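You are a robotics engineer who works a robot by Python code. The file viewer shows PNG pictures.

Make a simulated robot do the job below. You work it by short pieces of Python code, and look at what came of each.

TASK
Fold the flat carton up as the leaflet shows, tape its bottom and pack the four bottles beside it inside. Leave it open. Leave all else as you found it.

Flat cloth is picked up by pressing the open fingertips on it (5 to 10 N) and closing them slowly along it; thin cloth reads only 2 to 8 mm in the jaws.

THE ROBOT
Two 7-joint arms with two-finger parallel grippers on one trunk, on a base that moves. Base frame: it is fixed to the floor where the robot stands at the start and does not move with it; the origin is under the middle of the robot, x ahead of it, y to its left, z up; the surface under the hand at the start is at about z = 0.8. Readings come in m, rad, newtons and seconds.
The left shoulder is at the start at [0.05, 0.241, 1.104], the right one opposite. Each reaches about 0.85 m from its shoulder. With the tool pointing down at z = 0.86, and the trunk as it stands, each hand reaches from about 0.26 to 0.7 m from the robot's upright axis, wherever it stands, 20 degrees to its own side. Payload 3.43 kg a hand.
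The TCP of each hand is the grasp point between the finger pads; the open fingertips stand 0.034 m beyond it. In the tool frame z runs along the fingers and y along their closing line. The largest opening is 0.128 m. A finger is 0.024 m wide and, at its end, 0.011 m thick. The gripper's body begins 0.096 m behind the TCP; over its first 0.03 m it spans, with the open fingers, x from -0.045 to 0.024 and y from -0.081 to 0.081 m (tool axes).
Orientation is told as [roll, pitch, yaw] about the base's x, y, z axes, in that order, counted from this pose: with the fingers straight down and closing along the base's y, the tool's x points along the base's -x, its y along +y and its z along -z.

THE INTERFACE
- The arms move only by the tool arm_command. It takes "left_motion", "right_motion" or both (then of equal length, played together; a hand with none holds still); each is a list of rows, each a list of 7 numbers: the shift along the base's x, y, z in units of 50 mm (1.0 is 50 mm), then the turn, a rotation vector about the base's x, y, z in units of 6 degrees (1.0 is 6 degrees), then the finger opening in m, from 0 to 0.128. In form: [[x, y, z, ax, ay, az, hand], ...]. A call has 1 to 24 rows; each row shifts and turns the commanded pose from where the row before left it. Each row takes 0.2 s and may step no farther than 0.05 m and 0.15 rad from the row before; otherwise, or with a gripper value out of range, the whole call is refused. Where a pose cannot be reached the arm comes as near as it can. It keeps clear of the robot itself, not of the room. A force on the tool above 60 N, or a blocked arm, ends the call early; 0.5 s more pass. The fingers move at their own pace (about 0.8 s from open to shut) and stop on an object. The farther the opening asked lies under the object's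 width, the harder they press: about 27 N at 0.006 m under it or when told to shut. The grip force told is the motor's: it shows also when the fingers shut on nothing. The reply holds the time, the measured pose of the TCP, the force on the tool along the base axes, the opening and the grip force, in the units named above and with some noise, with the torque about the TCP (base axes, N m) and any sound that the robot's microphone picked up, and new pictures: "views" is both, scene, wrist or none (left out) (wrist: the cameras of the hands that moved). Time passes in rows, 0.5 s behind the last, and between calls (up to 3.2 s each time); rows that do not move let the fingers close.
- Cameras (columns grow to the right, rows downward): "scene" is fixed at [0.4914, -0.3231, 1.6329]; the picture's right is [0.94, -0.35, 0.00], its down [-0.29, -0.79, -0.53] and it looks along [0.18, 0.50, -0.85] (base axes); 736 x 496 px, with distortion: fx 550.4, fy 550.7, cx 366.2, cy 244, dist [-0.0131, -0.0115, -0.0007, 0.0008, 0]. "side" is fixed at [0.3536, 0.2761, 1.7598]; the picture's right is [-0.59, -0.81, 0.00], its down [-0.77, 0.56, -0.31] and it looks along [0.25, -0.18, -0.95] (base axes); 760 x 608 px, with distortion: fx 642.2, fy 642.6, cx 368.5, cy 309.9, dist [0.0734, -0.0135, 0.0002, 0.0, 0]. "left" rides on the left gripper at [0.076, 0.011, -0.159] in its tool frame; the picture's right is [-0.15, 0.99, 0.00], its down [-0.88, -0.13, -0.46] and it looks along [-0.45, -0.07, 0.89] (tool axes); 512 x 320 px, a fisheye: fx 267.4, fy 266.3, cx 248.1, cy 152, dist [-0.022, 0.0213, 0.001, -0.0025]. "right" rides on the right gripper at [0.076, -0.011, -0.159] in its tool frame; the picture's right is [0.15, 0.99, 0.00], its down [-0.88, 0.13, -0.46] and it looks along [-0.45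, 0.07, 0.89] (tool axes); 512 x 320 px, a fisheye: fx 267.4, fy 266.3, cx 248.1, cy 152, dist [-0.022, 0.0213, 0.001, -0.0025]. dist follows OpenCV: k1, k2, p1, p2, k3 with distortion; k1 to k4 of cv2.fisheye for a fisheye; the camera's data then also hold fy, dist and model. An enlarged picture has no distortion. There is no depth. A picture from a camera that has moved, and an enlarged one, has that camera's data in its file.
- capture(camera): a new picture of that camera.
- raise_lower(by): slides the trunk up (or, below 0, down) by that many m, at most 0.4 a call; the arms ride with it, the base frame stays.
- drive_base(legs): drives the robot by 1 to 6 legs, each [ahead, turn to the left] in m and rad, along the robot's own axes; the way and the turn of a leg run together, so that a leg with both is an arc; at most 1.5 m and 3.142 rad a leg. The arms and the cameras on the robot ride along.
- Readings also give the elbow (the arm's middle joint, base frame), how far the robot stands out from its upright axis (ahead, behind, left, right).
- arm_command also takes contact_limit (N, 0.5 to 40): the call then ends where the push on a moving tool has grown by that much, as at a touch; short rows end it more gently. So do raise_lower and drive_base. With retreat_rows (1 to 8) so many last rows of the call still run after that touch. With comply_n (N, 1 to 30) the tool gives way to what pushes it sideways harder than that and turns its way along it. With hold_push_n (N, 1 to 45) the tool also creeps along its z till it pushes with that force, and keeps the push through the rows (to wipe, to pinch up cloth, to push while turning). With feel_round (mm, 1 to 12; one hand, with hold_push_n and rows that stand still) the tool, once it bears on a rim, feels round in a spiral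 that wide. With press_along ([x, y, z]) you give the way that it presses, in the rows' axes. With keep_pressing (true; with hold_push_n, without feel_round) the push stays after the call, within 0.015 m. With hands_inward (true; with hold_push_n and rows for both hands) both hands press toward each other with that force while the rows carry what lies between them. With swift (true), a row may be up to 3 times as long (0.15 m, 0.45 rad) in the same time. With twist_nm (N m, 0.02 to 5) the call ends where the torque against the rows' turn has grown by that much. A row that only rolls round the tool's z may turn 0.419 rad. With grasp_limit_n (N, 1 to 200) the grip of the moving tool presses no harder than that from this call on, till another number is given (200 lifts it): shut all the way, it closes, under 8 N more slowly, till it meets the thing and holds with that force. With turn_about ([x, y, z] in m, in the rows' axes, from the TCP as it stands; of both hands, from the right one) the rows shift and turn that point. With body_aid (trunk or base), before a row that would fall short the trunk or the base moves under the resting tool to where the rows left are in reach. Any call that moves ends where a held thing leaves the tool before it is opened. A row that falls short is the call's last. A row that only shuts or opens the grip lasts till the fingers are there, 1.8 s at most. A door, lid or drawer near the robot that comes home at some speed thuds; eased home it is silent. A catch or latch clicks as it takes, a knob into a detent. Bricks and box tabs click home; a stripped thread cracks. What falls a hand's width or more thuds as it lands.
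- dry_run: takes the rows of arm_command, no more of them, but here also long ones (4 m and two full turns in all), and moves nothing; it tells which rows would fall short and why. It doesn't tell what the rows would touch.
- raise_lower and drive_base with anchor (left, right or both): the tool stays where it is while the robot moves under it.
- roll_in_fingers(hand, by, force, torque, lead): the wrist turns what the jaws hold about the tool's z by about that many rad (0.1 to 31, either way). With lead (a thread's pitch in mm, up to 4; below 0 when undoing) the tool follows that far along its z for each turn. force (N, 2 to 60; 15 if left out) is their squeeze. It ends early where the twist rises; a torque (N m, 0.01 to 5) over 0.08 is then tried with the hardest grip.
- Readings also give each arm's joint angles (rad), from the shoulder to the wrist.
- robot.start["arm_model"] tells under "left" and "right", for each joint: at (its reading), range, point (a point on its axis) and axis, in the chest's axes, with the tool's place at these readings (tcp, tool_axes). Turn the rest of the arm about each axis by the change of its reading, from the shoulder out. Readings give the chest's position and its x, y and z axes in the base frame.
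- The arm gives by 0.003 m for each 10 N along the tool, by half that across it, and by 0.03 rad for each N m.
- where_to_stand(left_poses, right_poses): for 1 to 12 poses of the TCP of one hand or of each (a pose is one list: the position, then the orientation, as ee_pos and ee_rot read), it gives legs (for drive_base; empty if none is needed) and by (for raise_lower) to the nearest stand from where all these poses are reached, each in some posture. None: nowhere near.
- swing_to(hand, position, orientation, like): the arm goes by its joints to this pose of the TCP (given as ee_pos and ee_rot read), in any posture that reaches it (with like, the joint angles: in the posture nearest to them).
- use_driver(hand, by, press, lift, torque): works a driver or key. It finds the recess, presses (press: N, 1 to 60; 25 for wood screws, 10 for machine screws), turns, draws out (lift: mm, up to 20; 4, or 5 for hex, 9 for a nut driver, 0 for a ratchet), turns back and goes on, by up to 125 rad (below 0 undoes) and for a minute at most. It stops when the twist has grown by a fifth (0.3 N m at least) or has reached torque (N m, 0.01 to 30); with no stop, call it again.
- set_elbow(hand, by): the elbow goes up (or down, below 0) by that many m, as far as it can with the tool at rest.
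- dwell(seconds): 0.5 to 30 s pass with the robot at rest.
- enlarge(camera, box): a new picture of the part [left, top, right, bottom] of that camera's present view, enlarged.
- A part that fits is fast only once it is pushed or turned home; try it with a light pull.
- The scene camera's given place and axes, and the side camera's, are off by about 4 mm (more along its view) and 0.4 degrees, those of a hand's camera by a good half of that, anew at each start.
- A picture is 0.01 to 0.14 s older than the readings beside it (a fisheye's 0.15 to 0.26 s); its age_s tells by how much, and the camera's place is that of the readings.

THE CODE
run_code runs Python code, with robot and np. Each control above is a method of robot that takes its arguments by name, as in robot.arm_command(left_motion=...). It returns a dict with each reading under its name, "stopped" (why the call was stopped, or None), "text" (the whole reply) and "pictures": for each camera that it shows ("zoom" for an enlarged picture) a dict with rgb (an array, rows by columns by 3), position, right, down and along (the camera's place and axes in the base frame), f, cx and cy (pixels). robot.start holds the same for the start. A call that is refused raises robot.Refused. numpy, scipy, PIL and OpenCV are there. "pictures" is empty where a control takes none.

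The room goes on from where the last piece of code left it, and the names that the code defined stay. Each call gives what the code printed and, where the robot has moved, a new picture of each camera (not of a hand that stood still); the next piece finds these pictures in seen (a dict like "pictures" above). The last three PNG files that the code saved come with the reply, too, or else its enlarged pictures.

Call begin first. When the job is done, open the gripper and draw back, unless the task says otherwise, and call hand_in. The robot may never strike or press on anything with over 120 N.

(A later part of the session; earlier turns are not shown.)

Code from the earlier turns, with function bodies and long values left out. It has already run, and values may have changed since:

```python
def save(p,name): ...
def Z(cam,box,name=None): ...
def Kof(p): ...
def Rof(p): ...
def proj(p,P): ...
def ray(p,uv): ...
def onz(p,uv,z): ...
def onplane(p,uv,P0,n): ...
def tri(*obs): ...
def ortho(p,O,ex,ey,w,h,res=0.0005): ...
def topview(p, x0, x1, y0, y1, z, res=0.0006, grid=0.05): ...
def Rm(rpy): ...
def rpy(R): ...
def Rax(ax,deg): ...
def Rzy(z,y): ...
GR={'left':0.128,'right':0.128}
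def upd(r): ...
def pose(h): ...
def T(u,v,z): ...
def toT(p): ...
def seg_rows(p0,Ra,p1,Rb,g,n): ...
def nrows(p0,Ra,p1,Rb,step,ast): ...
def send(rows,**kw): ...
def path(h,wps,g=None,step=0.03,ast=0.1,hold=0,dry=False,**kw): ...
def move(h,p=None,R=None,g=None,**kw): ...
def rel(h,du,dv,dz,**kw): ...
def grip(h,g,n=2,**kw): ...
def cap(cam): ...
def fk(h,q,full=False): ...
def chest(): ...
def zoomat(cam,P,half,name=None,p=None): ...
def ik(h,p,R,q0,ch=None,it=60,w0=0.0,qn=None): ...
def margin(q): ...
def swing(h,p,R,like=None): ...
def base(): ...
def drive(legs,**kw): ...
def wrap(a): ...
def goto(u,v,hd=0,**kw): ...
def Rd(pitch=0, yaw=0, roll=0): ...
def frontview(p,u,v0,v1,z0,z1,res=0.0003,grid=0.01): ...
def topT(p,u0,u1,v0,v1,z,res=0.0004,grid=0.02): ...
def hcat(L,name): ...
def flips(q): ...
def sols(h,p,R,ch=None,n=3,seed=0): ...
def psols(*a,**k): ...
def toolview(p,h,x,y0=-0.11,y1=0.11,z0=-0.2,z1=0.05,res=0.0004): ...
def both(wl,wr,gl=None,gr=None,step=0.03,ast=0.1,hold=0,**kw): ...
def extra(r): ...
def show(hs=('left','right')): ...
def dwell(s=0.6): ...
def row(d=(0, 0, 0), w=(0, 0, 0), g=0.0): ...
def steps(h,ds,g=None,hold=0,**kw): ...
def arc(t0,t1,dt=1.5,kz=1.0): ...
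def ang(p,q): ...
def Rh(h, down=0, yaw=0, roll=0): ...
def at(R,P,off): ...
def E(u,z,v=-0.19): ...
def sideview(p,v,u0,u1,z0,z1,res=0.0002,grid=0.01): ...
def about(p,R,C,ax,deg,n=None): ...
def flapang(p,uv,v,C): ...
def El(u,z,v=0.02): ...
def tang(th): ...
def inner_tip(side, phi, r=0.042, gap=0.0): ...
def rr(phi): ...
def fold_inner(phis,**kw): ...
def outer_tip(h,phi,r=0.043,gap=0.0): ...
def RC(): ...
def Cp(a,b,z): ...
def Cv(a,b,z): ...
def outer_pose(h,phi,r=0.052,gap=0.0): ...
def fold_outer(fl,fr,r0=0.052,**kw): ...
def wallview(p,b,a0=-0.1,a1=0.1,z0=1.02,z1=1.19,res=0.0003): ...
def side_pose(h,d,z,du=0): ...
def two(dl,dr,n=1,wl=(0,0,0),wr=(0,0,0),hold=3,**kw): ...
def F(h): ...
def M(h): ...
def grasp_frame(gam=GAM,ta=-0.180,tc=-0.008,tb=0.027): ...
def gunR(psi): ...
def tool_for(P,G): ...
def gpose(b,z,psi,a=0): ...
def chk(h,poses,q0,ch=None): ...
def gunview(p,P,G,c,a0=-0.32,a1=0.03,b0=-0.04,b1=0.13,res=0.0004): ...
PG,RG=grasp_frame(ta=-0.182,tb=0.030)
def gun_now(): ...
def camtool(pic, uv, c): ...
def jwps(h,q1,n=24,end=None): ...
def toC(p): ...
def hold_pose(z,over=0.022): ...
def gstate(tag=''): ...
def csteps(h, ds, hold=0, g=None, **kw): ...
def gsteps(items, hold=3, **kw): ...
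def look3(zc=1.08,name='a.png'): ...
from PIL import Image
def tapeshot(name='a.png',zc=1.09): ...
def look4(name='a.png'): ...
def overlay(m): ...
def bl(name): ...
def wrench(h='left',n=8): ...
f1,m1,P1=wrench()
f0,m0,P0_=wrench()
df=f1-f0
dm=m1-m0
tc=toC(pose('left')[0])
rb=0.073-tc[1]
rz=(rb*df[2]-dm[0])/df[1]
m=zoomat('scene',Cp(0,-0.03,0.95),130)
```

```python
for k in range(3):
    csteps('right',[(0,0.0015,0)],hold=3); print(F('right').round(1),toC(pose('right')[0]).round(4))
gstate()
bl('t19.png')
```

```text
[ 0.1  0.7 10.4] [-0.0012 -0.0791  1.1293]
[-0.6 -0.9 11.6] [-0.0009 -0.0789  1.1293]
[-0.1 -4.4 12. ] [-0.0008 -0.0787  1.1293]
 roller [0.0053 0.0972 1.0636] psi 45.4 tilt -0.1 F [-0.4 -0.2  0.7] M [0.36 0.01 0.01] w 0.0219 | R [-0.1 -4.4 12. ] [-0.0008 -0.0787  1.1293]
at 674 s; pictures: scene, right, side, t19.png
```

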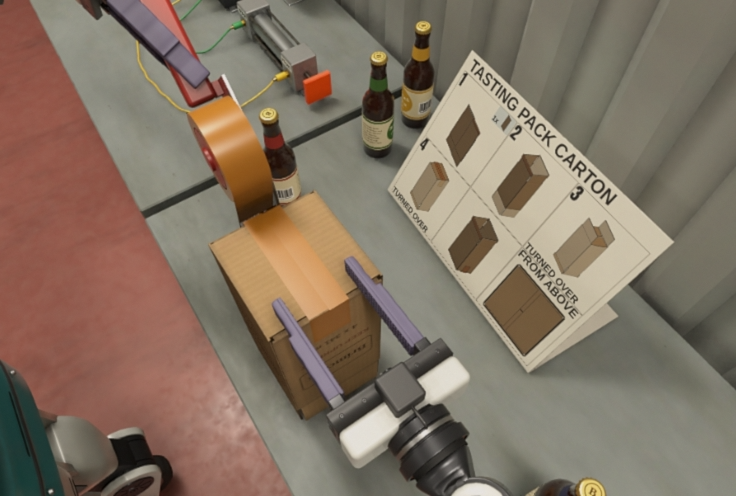

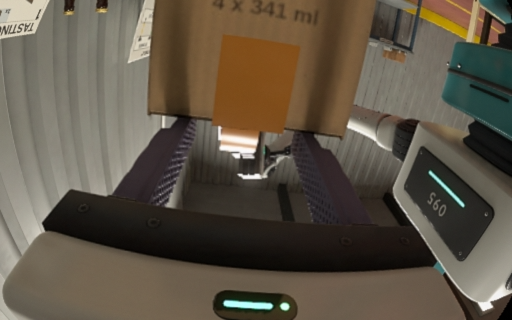

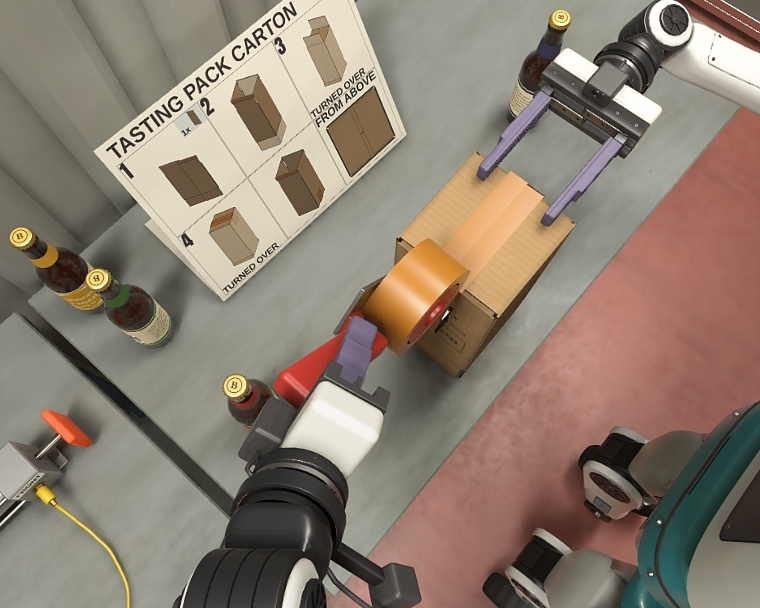

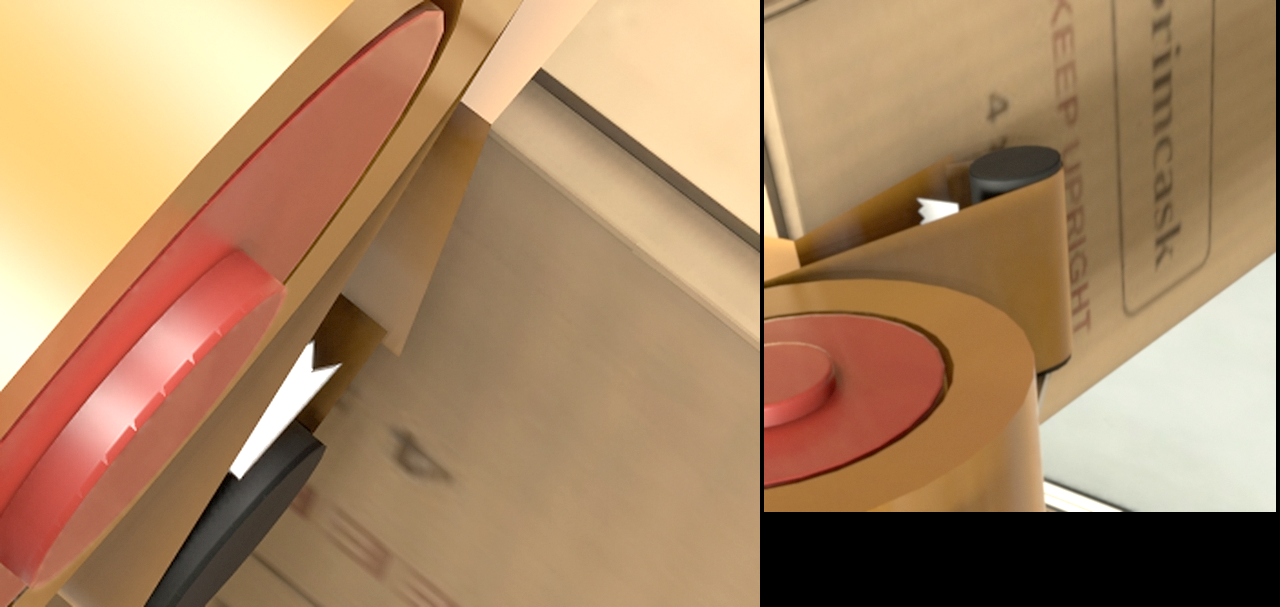

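```python
csteps('right',[(0,-0.0015,0)],hold=2)
gsteps([(0,-0.001,-0.003,0)]*6,hold=3); gstate()
f0,m0,P0_=wrench(n=6); print(f0.round(2),m0.round(3),P0_.round(4))
gsteps([(0,-0.0012,0,0)]*4,hold=3); gstate()
for k in range(7):
    r=gsteps([(0,0.0,-0.0015,0)]*2,hold=3); P,psi,f=gstate()
    if r.get('heard') or np.linalg.norm(f[1:])>4.5: break
def locate(f0,m0,n=8):
    f1,m1,P1=wrench(n=n); df=f1-f0; dm=m1-m0; tc=toC(pose('left')[0])
    rb=0.073-tc[1]; rz=(rb*df[2]-dm[0])/df[1]
    print('roller',P1.round(4),'dF',df.round(2),'dM',dm.round(3),'z contact %.4f'%(tc[2]+rz),'a from Mz %.4f'%(tc[0]+(dm[2]+rb*df[0])/df[1]),'a from Mv %.4f'%(tc[0]+(rz*df[0]-dm[1])/df[2]))
locate(f0,m0)
bl('t20.png')
```

```text
roller [0.003  0.0913 1.0439] psi 45.4 tilt -0.1 F [0.3 0.4 0.3] M [0.36 0.02 0.01] w 0.0219 | R [-0.2 -0.3 11. ] [-0.0008 -0.0789  1.1292]
[-0.11 -0.09 -4.14] [0.337 0.001 0.008] [0.0026 0.0914 1.044 ]
 roller [0.0034 0.0859 1.044 ] psi 45.4 tilt -0.1 F [ 0.  -0.2 -1.2] M [ 0.37  0.05 -0.03] w 0.0219 | R [ 0.3 -0.5 11.5] [-0.0008 -0.0789  1.1292]
 roller [0.0022 0.0866 1.0413] psi 45.4 tilt -0.1 F [0.1 0.2 0.4] M [ 0.36  0.03 -0.01] w 0.0219 | R [ 0.8 -0.6 11.1] [-0.0008 -0.0789  1.1292]
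 roller [0.0027 0.0863 1.0382] psi 45.4 tilt -0.1 F [-0.3  0.4 -0. ] M [0.28 0.02 0.02] w 0.0219 | R [ 0.7 -1.4 12.4] [-0.0008 -0.0789  1.1292]
 roller [0.0034 0.0858 1.0361] psi 45.4 tilt -0.0 F [-0.5  2.2  2.1] M [ 0.32  0.06 -0.01] w 0.0219 | R [-0.1 -0.7 10.6] [-0.0008 -0.079   1.1292]
 roller [0.0035 0.0882 1.031 ] psi 45.0 tilt -0.1 F [ 0.5  3.4 -0. ] M [ 0.63  0.05 -0.06] w 0.0219 | R [ 0.5 -2.6 11.8] [-0.0009 -0.0791  1.1293]
 roller [0.0027 0.0888 1.0267] psi 44.8 tilt -0.3 F [-0.3  2.4 -0.6] M [ 0.65  0.07 -0.03] w 0.0219 | R [-0.2 -1.4 11.2] [-0.0008 -0.0794  1.1293]
 roller [0.0021 0.0878 1.026 ] psi 45.2 tilt -0.2 F [-0.5  3.6  1.8] M [ 0.54  0.06 -0.03] w 0.0219 | R [ 0.2 -1.5 12.5] [-0.0008 -0.0792  1.1293]
 roller [0.0018 0.0874 1.0231] psi 45.3 tilt -0.2 F [1.  4.  1.2] M [ 0.52  0.02 -0.04] w 0.0219 | R [-1.  -1.2 10.7] [-0.0009 -0.0791  1.1293]
roller [0.0019 0.0875 1.0228] dF [0.16 3.13 0.86] dM [ 0.159  0.008 -0.041] z contact 1.1038 a from Mz -0.0228 a from Mv -0.0290
at 693 s; pictures: scene, left, side, t20.png
```

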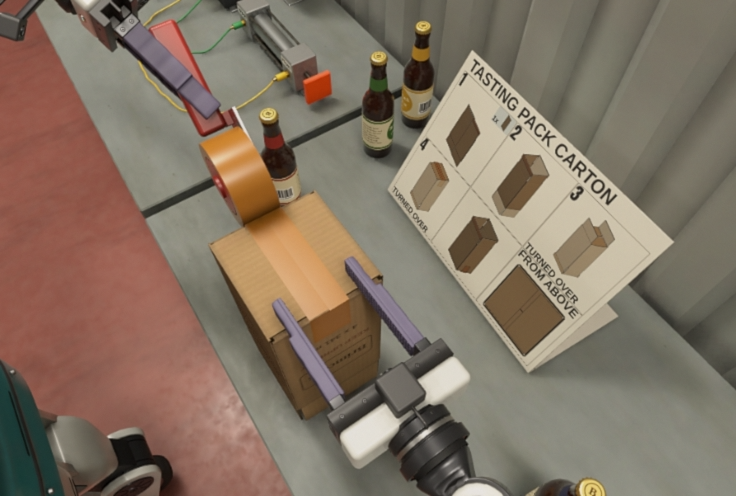

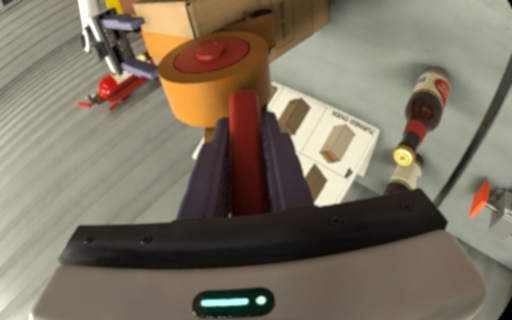

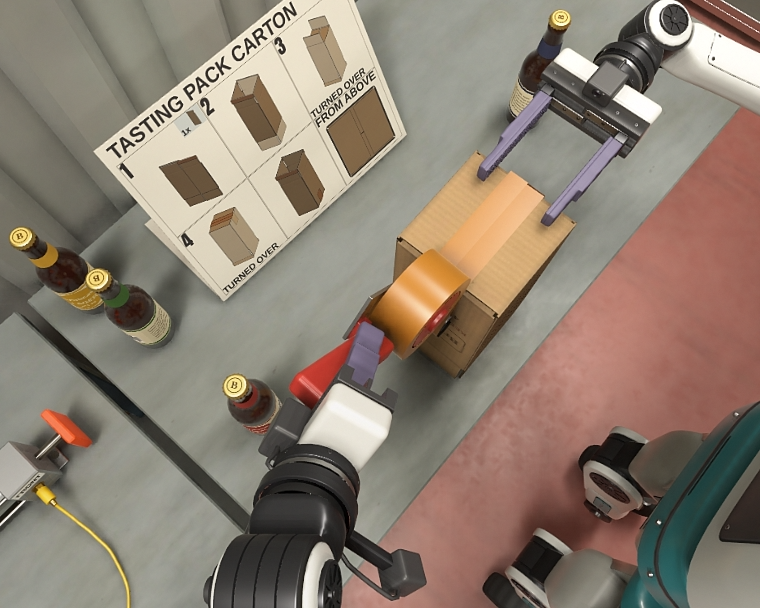

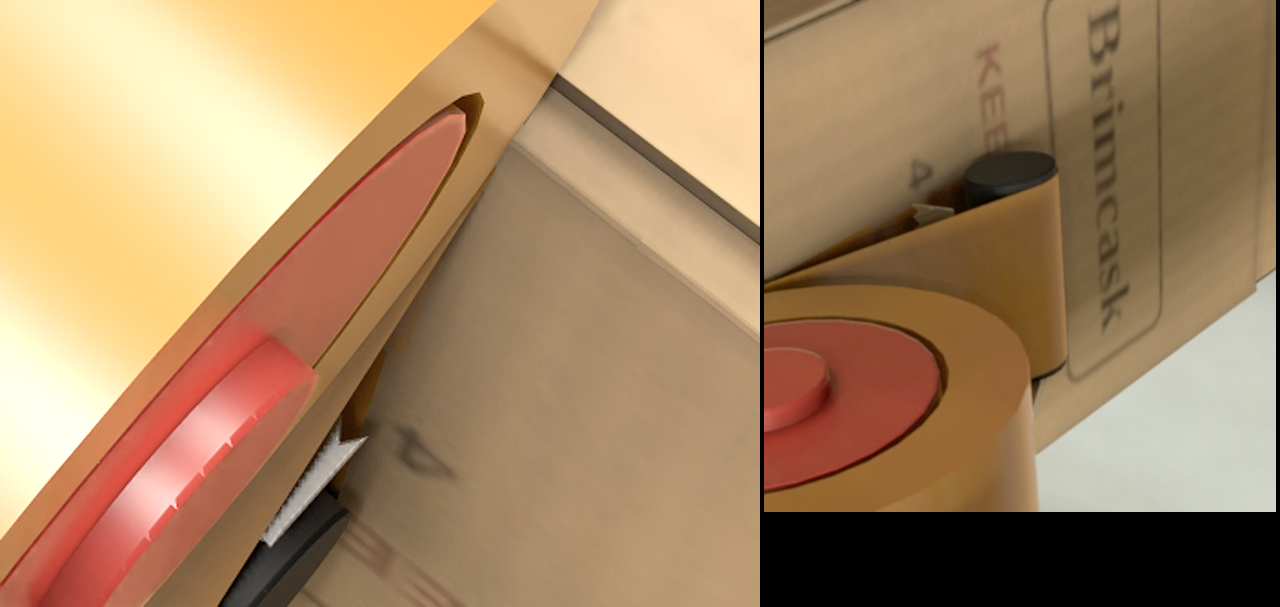

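```python
gsteps([(0,0.002,0.001,1.5)]*4,hold=2); gstate()
gsteps([(0,0,0.005,0)]*8,hold=3); P,psi,f=gstate()
bl('t21.png')
gsteps([(0,0,(1.104-P[2])/8,0)]*8,hold=3); P,psi,f=gstate()
bl('t22.png')
```

```text
roller [0.0032 0.096  1.0275] psi 51.3 tilt -0.1 F [-0.5  0.4  0.2] M [0.35 0.05 0.  ] w 0.0219 | R [-0.5 -0.4 11. ] [-0.0009 -0.0789  1.1292]
 roller [0.0025 0.0948 1.0674] psi 51.4 tilt -0.1 F [ 0.2 -0.9 -0.8] M [ 0.39 -0.01  0.01] w 0.0219 | R [ 0.  -0.8 11.4] [-0.0009 -0.0789  1.1292]
 roller [0.0031 0.0946 1.1037] psi 51.4 tilt -0.1 F [ 0.6 -0.1  0.4] M [ 0.37  0.05 -0.01] w 0.0219 | R [-0.3 -0.3 11.6] [-0.0009 -0.0789  1.1292]
at 699 s; pictures: scene, left, side, t21.png, t22.png
```

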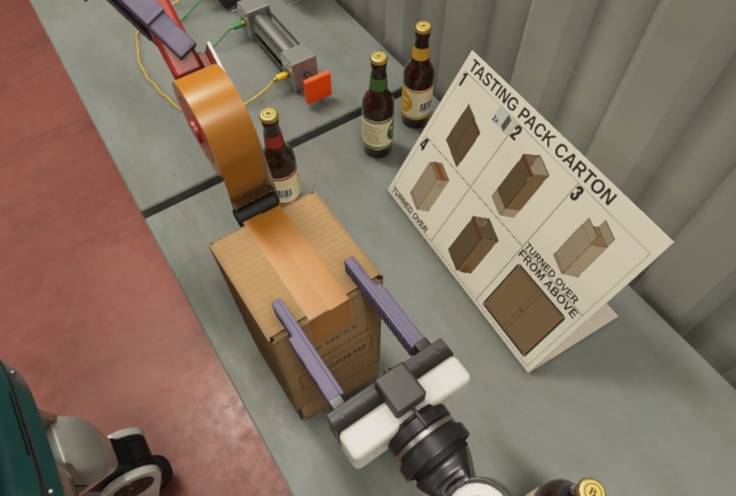

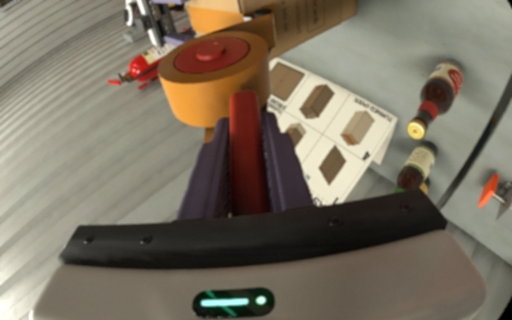

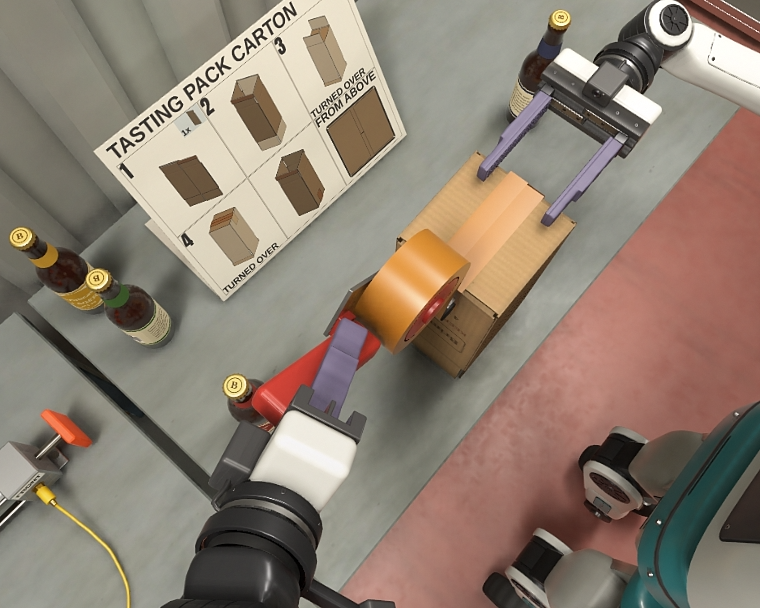

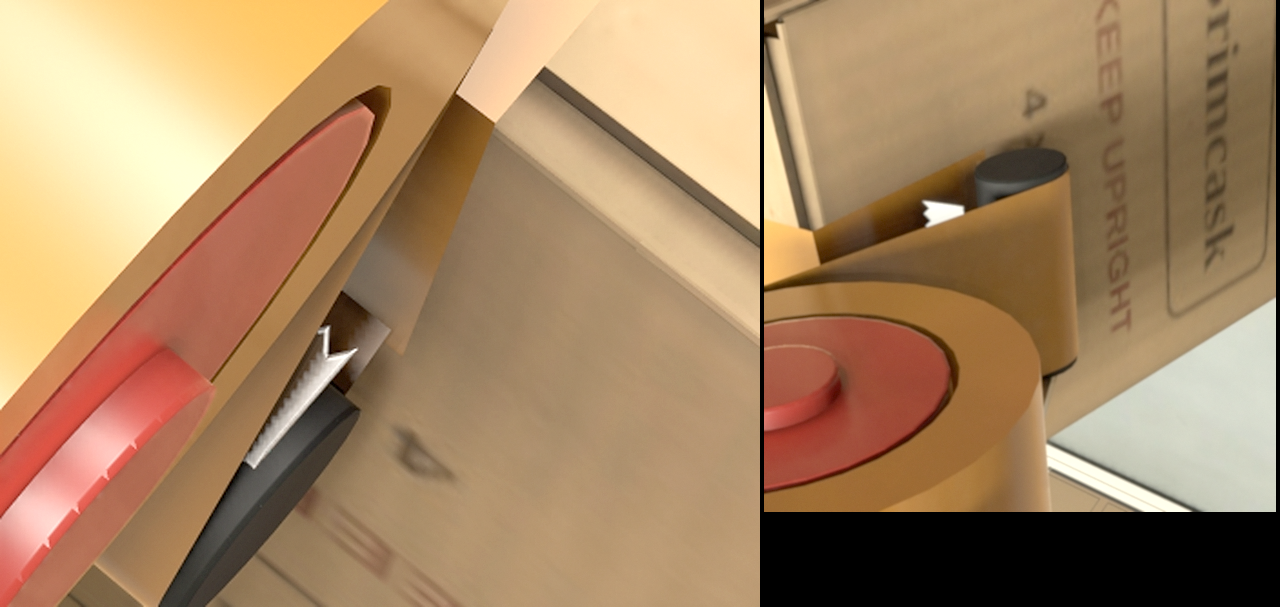

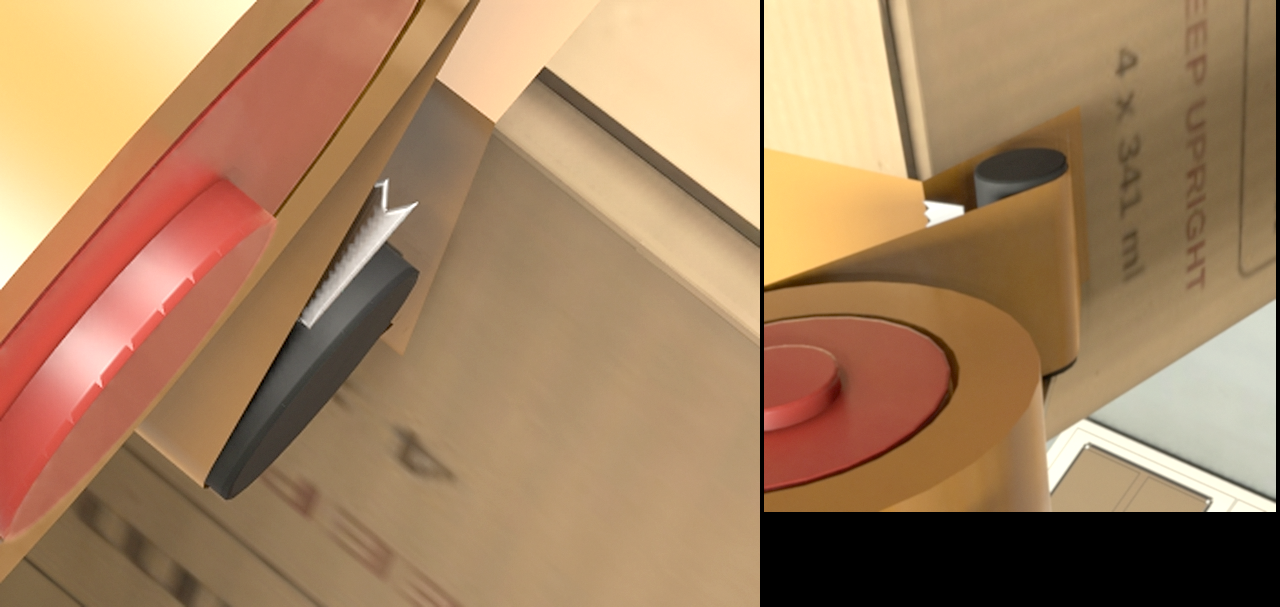

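```python
gsteps([(0,-0.002,0.0003,0)]*4,hold=3); gstate()
for k in range(8):
    r=gsteps([(0,-0.0015,0.0005,0)],hold=3); P,psi,f=gstate()
    if M('left')[0]>1.0: break
gsteps([(0,0,0,0)],hold=2)
gsteps([(0,0.003,-0.0006,0)]*5,hold=3); gstate()
gsteps([(0,0,-0.003,0)]*4,hold=3); gstate()
bl('t23.png')
```

```text
roller [0.004  0.0866 1.105 ] psi 51.4 tilt -0.1 F [ 0.3  0.4 -0.6] M [0.36 0.   0.01] w 0.0219 | R [ 0.6 -0.5 12.7] [-0.0009 -0.0789  1.1292]
 roller [0.0043 0.0855 1.1047] psi 51.2 tilt 0.0 F [-0.   0.8  0.8] M [ 0.55 -0.    0.03] w 0.0219 | R [-0.3 -1.6 10.8] [-0.0009 -0.0789  1.1293]
 roller [0.004  0.0861 1.1048] psi 51.0 tilt 0.1 F [ 0.7  2.5 -0.2] M [ 0.74 -0.01  0.07] w 0.0219 | R [ 0.  -1.6 11.3] [-0.0009 -0.079   1.1293]
 roller [0.0032 0.085  1.103 ] psi 50.7 tilt -0.1 F [ 0.2  2.4 -0. ] M [ 0.87 -0.03  0.08] w 0.0219 | R [-0.6 -2.4 12. ] [-0.0009 -0.0793  1.1293]
  | heard: rip
 roller [0.0033 0.0857 1.1039] psi 50.5 tilt -0.1 F [-0.2  4.1 -0.9] M [ 1.01 -0.02  0.04] w 0.0219 | R [ 0.8 -3.2 10.9] [ 0.0003 -0.079   1.1293]
 roller [0.0036 0.0948 1.1044] psi 51.7 tilt -0.1 F [ 0.2 -0.3 -0.4] M [ 0.36 -0.01  0.  ] w 0.0219 | R [ 0.8 -0.6 11.3] [ 0.0004 -0.0778  1.1295]
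 roller [0.0035 0.0953 1.0928] psi 51.7 tilt -0.1 F [-0.3  0.3 -0.1] M [0.39 0.   0.  ] w 0.0219 | R [ 0.  -0.4 12.2] [ 0.0004 -0.0778  1.1295]
at 708 s; pictures: scene, left, side, t23.png
```

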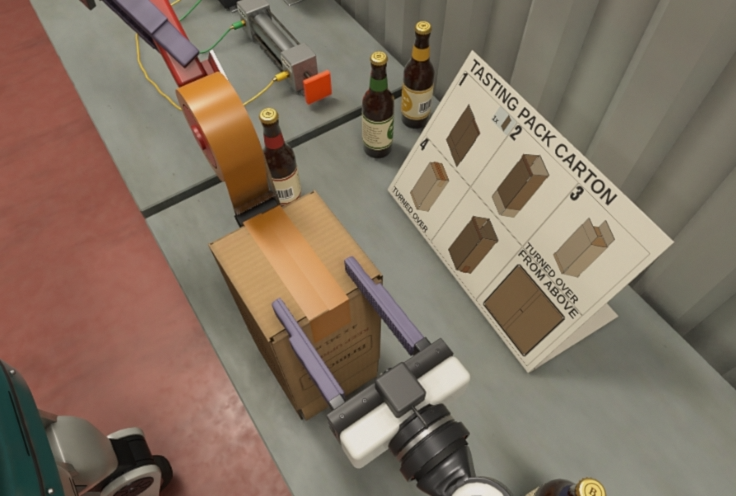

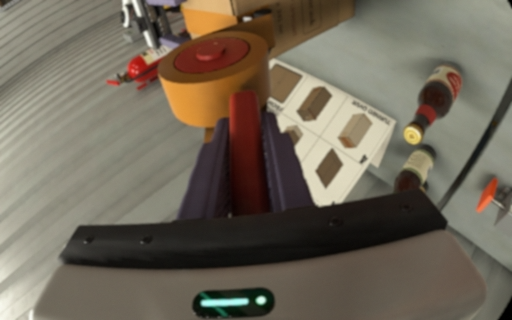

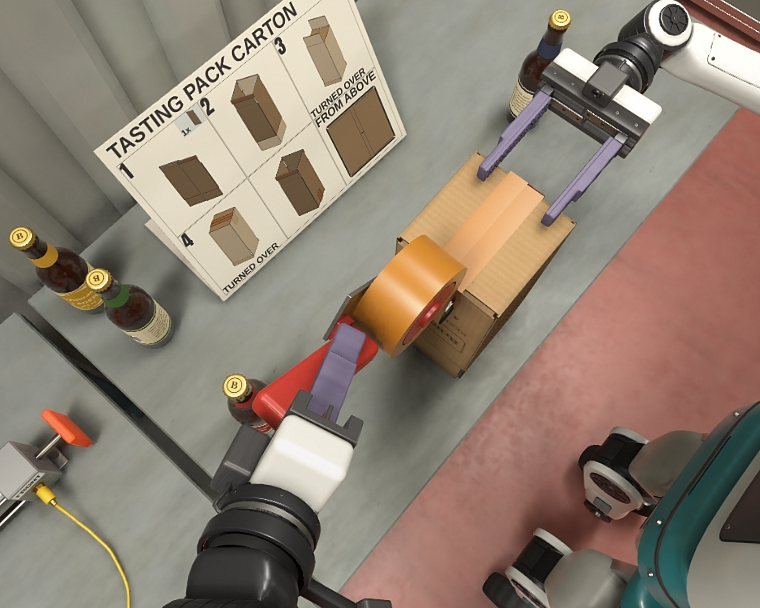

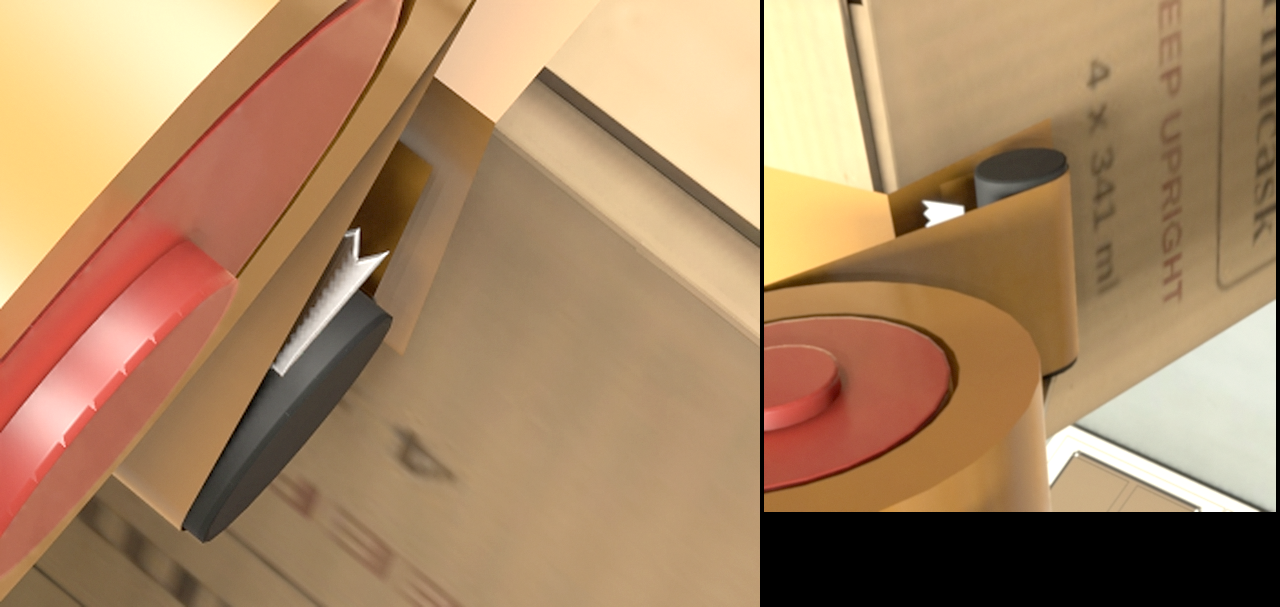

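```python
gsteps([(0,0.0003,-0.0012,-2.2)]*10,hold=3); P,psi,f=gstate()
gsteps([(0,(0.0935-P[1])/3,0,0)]*3,hold=3); P,psi,f=gstate()
for k in range(6):
    r=gsteps([(0,0,-0.002,0)]*2,hold=3); P,psi,f=gstate()
    if np.linalg.norm(f[1:])>5 or (r.get('heard') and 'rip' not in str(r['heard'])): break
bl('t24.png')
```

```text
roller [0.0046 0.0979 1.0814] psi 29.7 tilt -0.0 F [ 0.8 -0.3  0.1] M [0.26 0.   0.01] w 0.0219 | R [-0.2  0.2 12. ] [ 0.0004 -0.0778  1.1295]
 roller [0.005  0.0932 1.0807] psi 29.7 tilt -0.0 F [-0.  -0.1  0.5] M [ 0.27  0.01 -0.01] w 0.0219 | R [ 0.2 -0.6 11.9] [ 0.0004 -0.0778  1.1295]
 roller [0.0046 0.093  1.0764] psi 29.7 tilt -0.0 F [-0.6  0.1  0.1] M [ 0.25  0.04 -0.03] w 0.0219 | R [ 0.2 -0.8 11.7] [ 0.0003 -0.0778  1.1295]
 roller [0.0041 0.0929 1.0736] psi 29.7 tilt -0.0 F [-0.5  0.   0.8] M [0.26 0.03 0.03] w 0.0219 | R [ 0.6 -0.3 11.8] [ 0.0003 -0.0778  1.1295]
 roller [0.0037 0.0929 1.0682] psi 29.7 tilt -0.0 F [-0.7  0.4  0.3] M [ 0.24  0.03 -0.04] w 0.0219 | R [ 0.4 -0.4 12. ] [ 0.0003 -0.0778  1.1295]
 roller [0.0045 0.092  1.065 ] psi 29.7 tilt -0.0 F [0.3 0.7 0.7] M [0.23 0.04 0.02] w 0.0219 | R [-0.2 -0.3 12.2] [ 0.0003 -0.0778  1.1295]
 roller [0.005  0.0933 1.0615] psi 29.8 tilt 0.0 F [-0.5  0.6  0.9] M [ 0.28 -0.02  0.02] w 0.0219 | R [ 0.8 -0.6 10.9] [ 0.0003 -0.0779  1.1295]
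 roller [0.0061 0.0951 1.06  ] psi 29.8 tilt 0.0 F [-0.4  4.3  4.9] M [0.31 0.03 0.01] w 0.0219 | R [-0.1 -1.5 11.6] [ 0.0003 -0.0779  1.1295]
at 719 s; pictures: scene, left, side, t24.png
```

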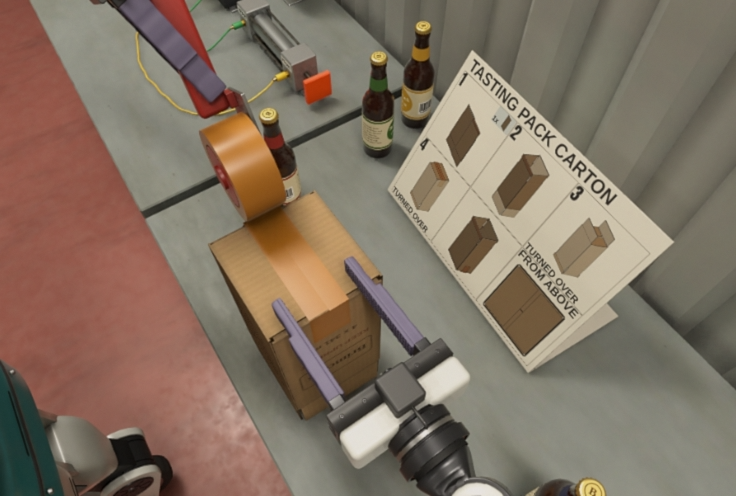

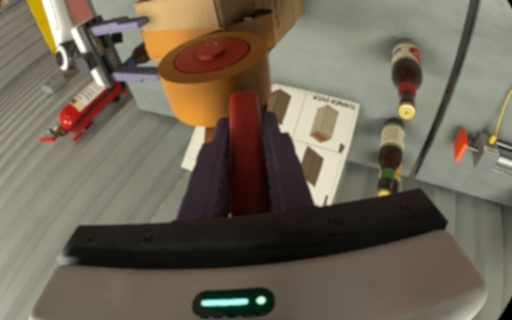

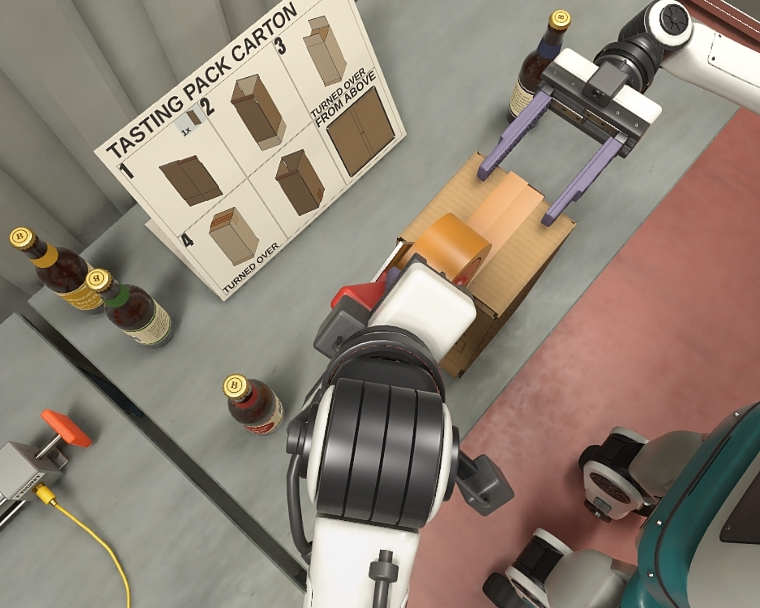

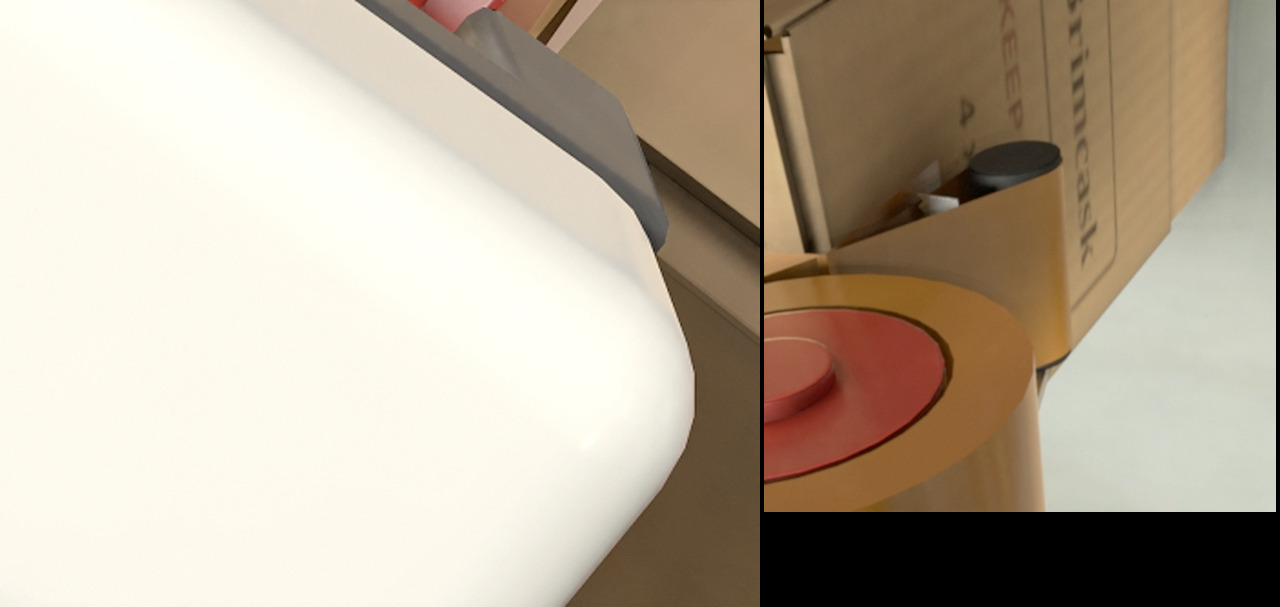

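```python
gsteps([(0,0.001,0.003,0)]*6,hold=2); gstate()
gsteps([(0,0.0006,0,-2)]*5,hold=3); P,psi,f=gstate()
gsteps([(0,(0.0965-P[1])/2,(1.0755-P[2])/2,0)]*2,hold=3); P,psi,f=gstate()
for k in range(8):
    r=gsteps([(0,-0.0012,0,0)],hold=3); P,psi,f=gstate()
    if np.linalg.norm(f[1:])>6 or r.get('heard'): break
f0=np.array([0.1,-0.05,-4.25]); m0=np.array([0.215,0.01,0.0]); locate(f0,m0,n=5)
def bl2(name):
    m5=zoomat('scene',Cp(-0.02,0.078,1.11),40); m6=zoomat('left',gun_now()[0]+np.array([0,0,0.015]),40)
    hcat([np.clip((m['rgb']/255.)**0.7*300,0,255).astype(np.uint8) for m in (m5,m6)],name)
bl2('t25.png')
```

```text
roller [0.0048 0.1003 1.0757] psi 29.7 tilt 0.0 F [0.3 0.9 0.1] M [0.28 0.01 0.  ] w 0.0219 | R [ 0.2 -0.9 11.5] [ 0.0003 -0.0778  1.1296]
 roller [0.0054 0.1011 1.0752] psi 19.7 tilt -0.0 F [-0.1  0.4  0.4] M [ 0.22  0.   -0.01] w 0.0219 | R [ 0.3 -0.4 11.9] [ 0.0003 -0.0779  1.1295]
 roller [0.0051 0.0977 1.0752] psi 19.7 tilt -0.0 F [-0.2  0.5 -0.1] M [ 0.2   0.02 -0.01] w 0.0219 | R [-0.2 -1.  11.1] [ 0.0003 -0.0778  1.1295]
 roller [0.0039 0.0955 1.0763] psi 19.7 tilt -0.0 F [0.3 0.9 0.3] M [ 0.23  0.01 -0.01] w 0.0219 | R [-0.2 -0.1 11.3] [ 0.0003 -0.0778  1.1295]
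 roller [0.0043 0.0951 1.0763] psi 19.7 tilt -0.0 F [ 0.9 -0.6 -0.8] M [0.25 0.07 0.02] w 0.0219 | R [-0.4 -0.8 11.2] [ 0.0003 -0.0778  1.1295]
  | heard: snap
 roller [0.004  0.0947 1.076 ] psi 19.7 tilt -0.0 F [-0.9 -0.5  0.2] M [ 0.19  0.04 -0.02] w 0.0219 | R [-0.2  0.1 11.8] [ 0.0003 -0.0778  1.1295]
roller [0.004  0.0948 1.0759] dF [-0.13  0.01  0.02] dM [ 0.002 -0.008  0.002] z contact 0.8254 a from Mz 1.5636 a from Mv 3.3176
at 729 s; pictures: scene, left, side, t25.png
```

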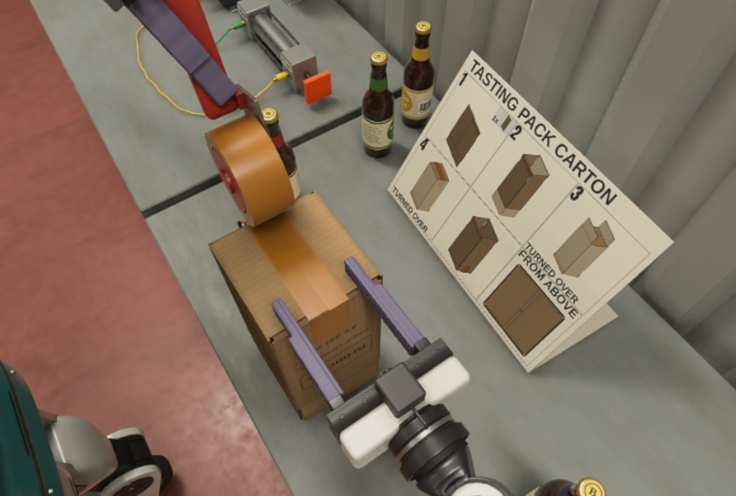

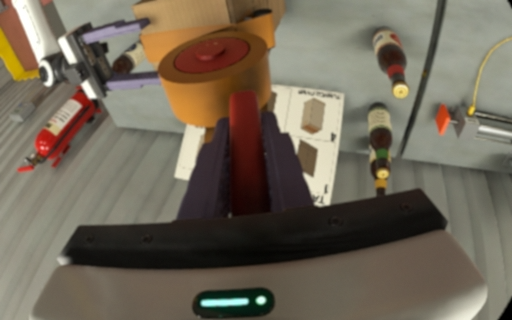

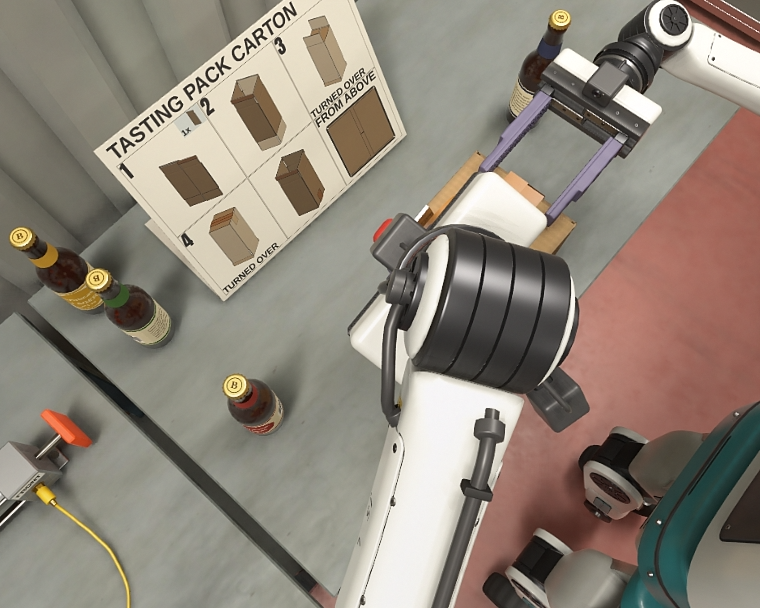

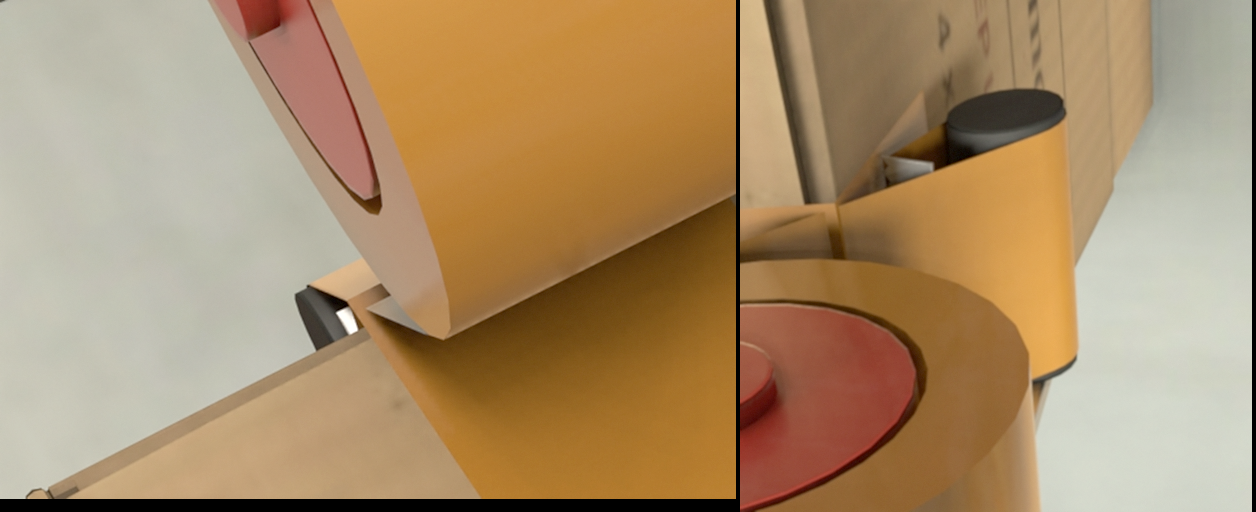

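```python
gsteps([(0,0.004,0.001,2.5)]*8,hold=1); gsteps([(0,0.008,0.004,1.0)]*6,hold=3); gstate()
m8=zoomat('side',Cp(0,0.078,1.085),55); m6=zoomat('left',Cp(0,0.078,1.085),60)
hcat([np.clip((m['rgb']/255.)**0.7*300,0,255).astype(np.uint8) for m in (m8,m6)],'t26.png')
```

```text
roller [0.0052 0.1758 1.1062] psi 45.3 tilt 0.0 F [ 0.2 -0.7 -0.2] M [ 0.35 -0.01 -0.01] w 0.0219 | R [-0.5  0.1 11.4] [ 0.0003 -0.0778  1.1295]
at 733 s; pictures: scene, left, side, t26.png
```

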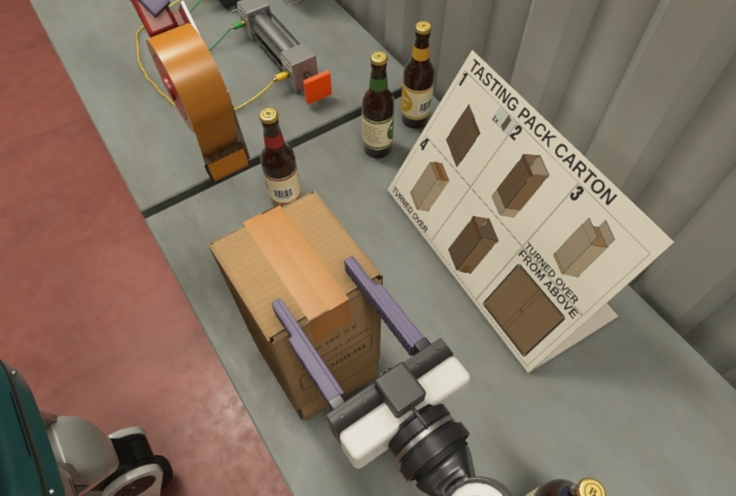

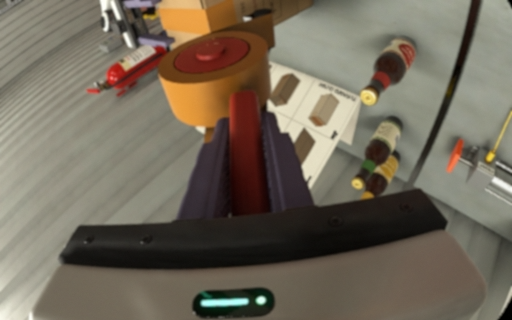

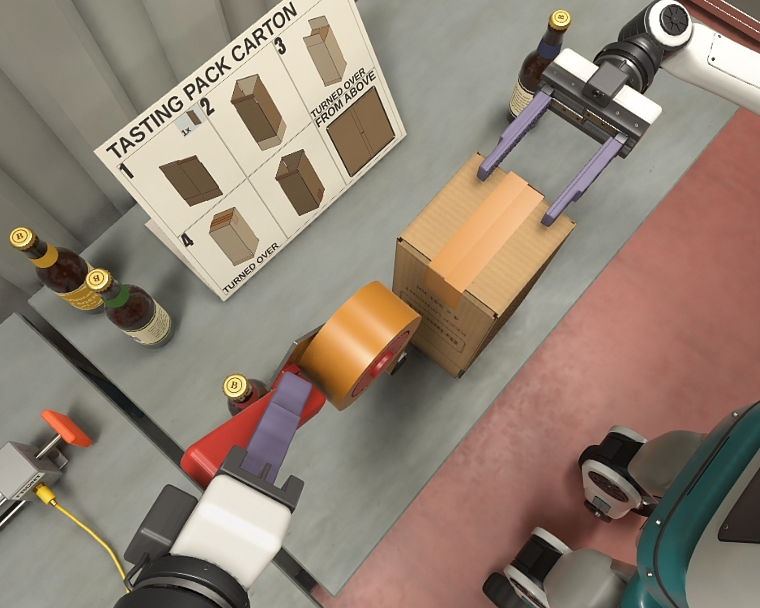

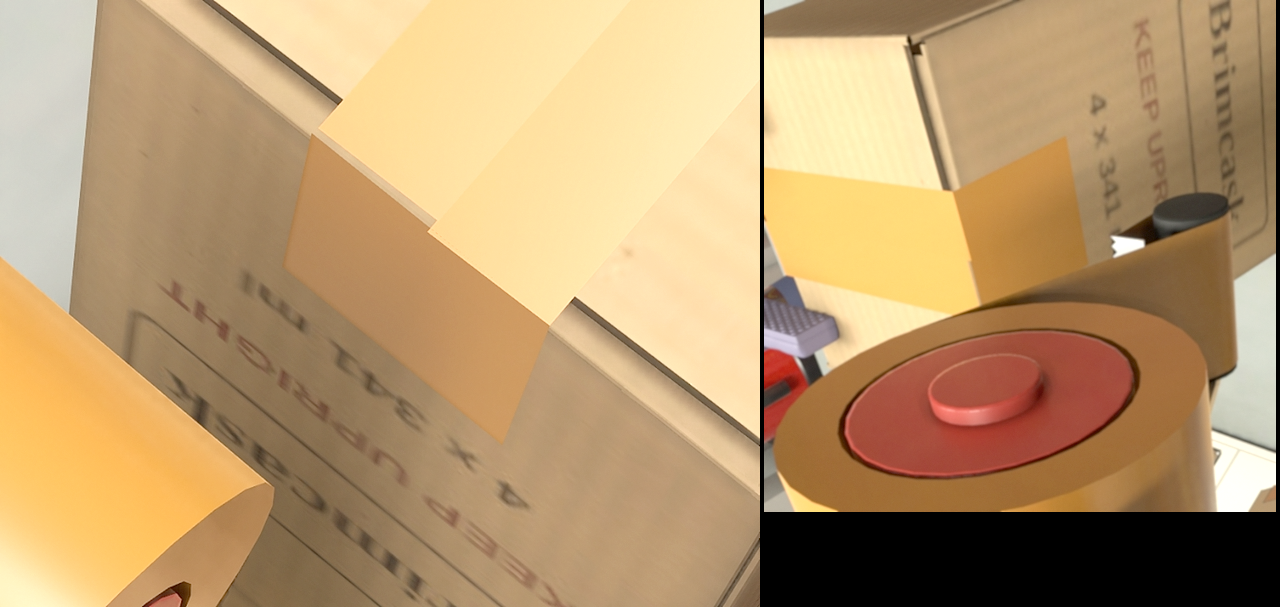

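```python
for k in range(4):
    csteps('right',[(0,0,0.002)],hold=2); print(F('right').round(1),toC(pose('right')[0]).round(4))
csteps('right',[(0,0,0.005)]*4,hold=2); print(F('right').round(1))
csteps('right',[(0,-0.015,0.0)]*5,hold=3); print(F('right').round(1),toC(pose('right')[0]).round(4))
m8=zoomat('side',Cp(0,0,1.11),90); m5=zoomat('scene',Cp(0,0,1.1),90)
hcat([m8['rgb'],m5['rgb']],'t27.png')
```

```text
[ 0.6 -0.1  9.6] [ 0.0002 -0.0777  1.1297]
[0.5 0.3 6.3] [ 0.0001 -0.0776  1.13  ]
[-0.1 -0.6  2.6] [ 0.0011 -0.0779  1.1295]
[-0.2  0.3 -0.3] [ 0.001  -0.0787  1.1314]
[-0.8  0.3  0.2]
[-0.1 -0.1  0.5] [ 0.0009 -0.1531  1.1499]
at 739 s; pictures: scene, right, side, t27.png
```

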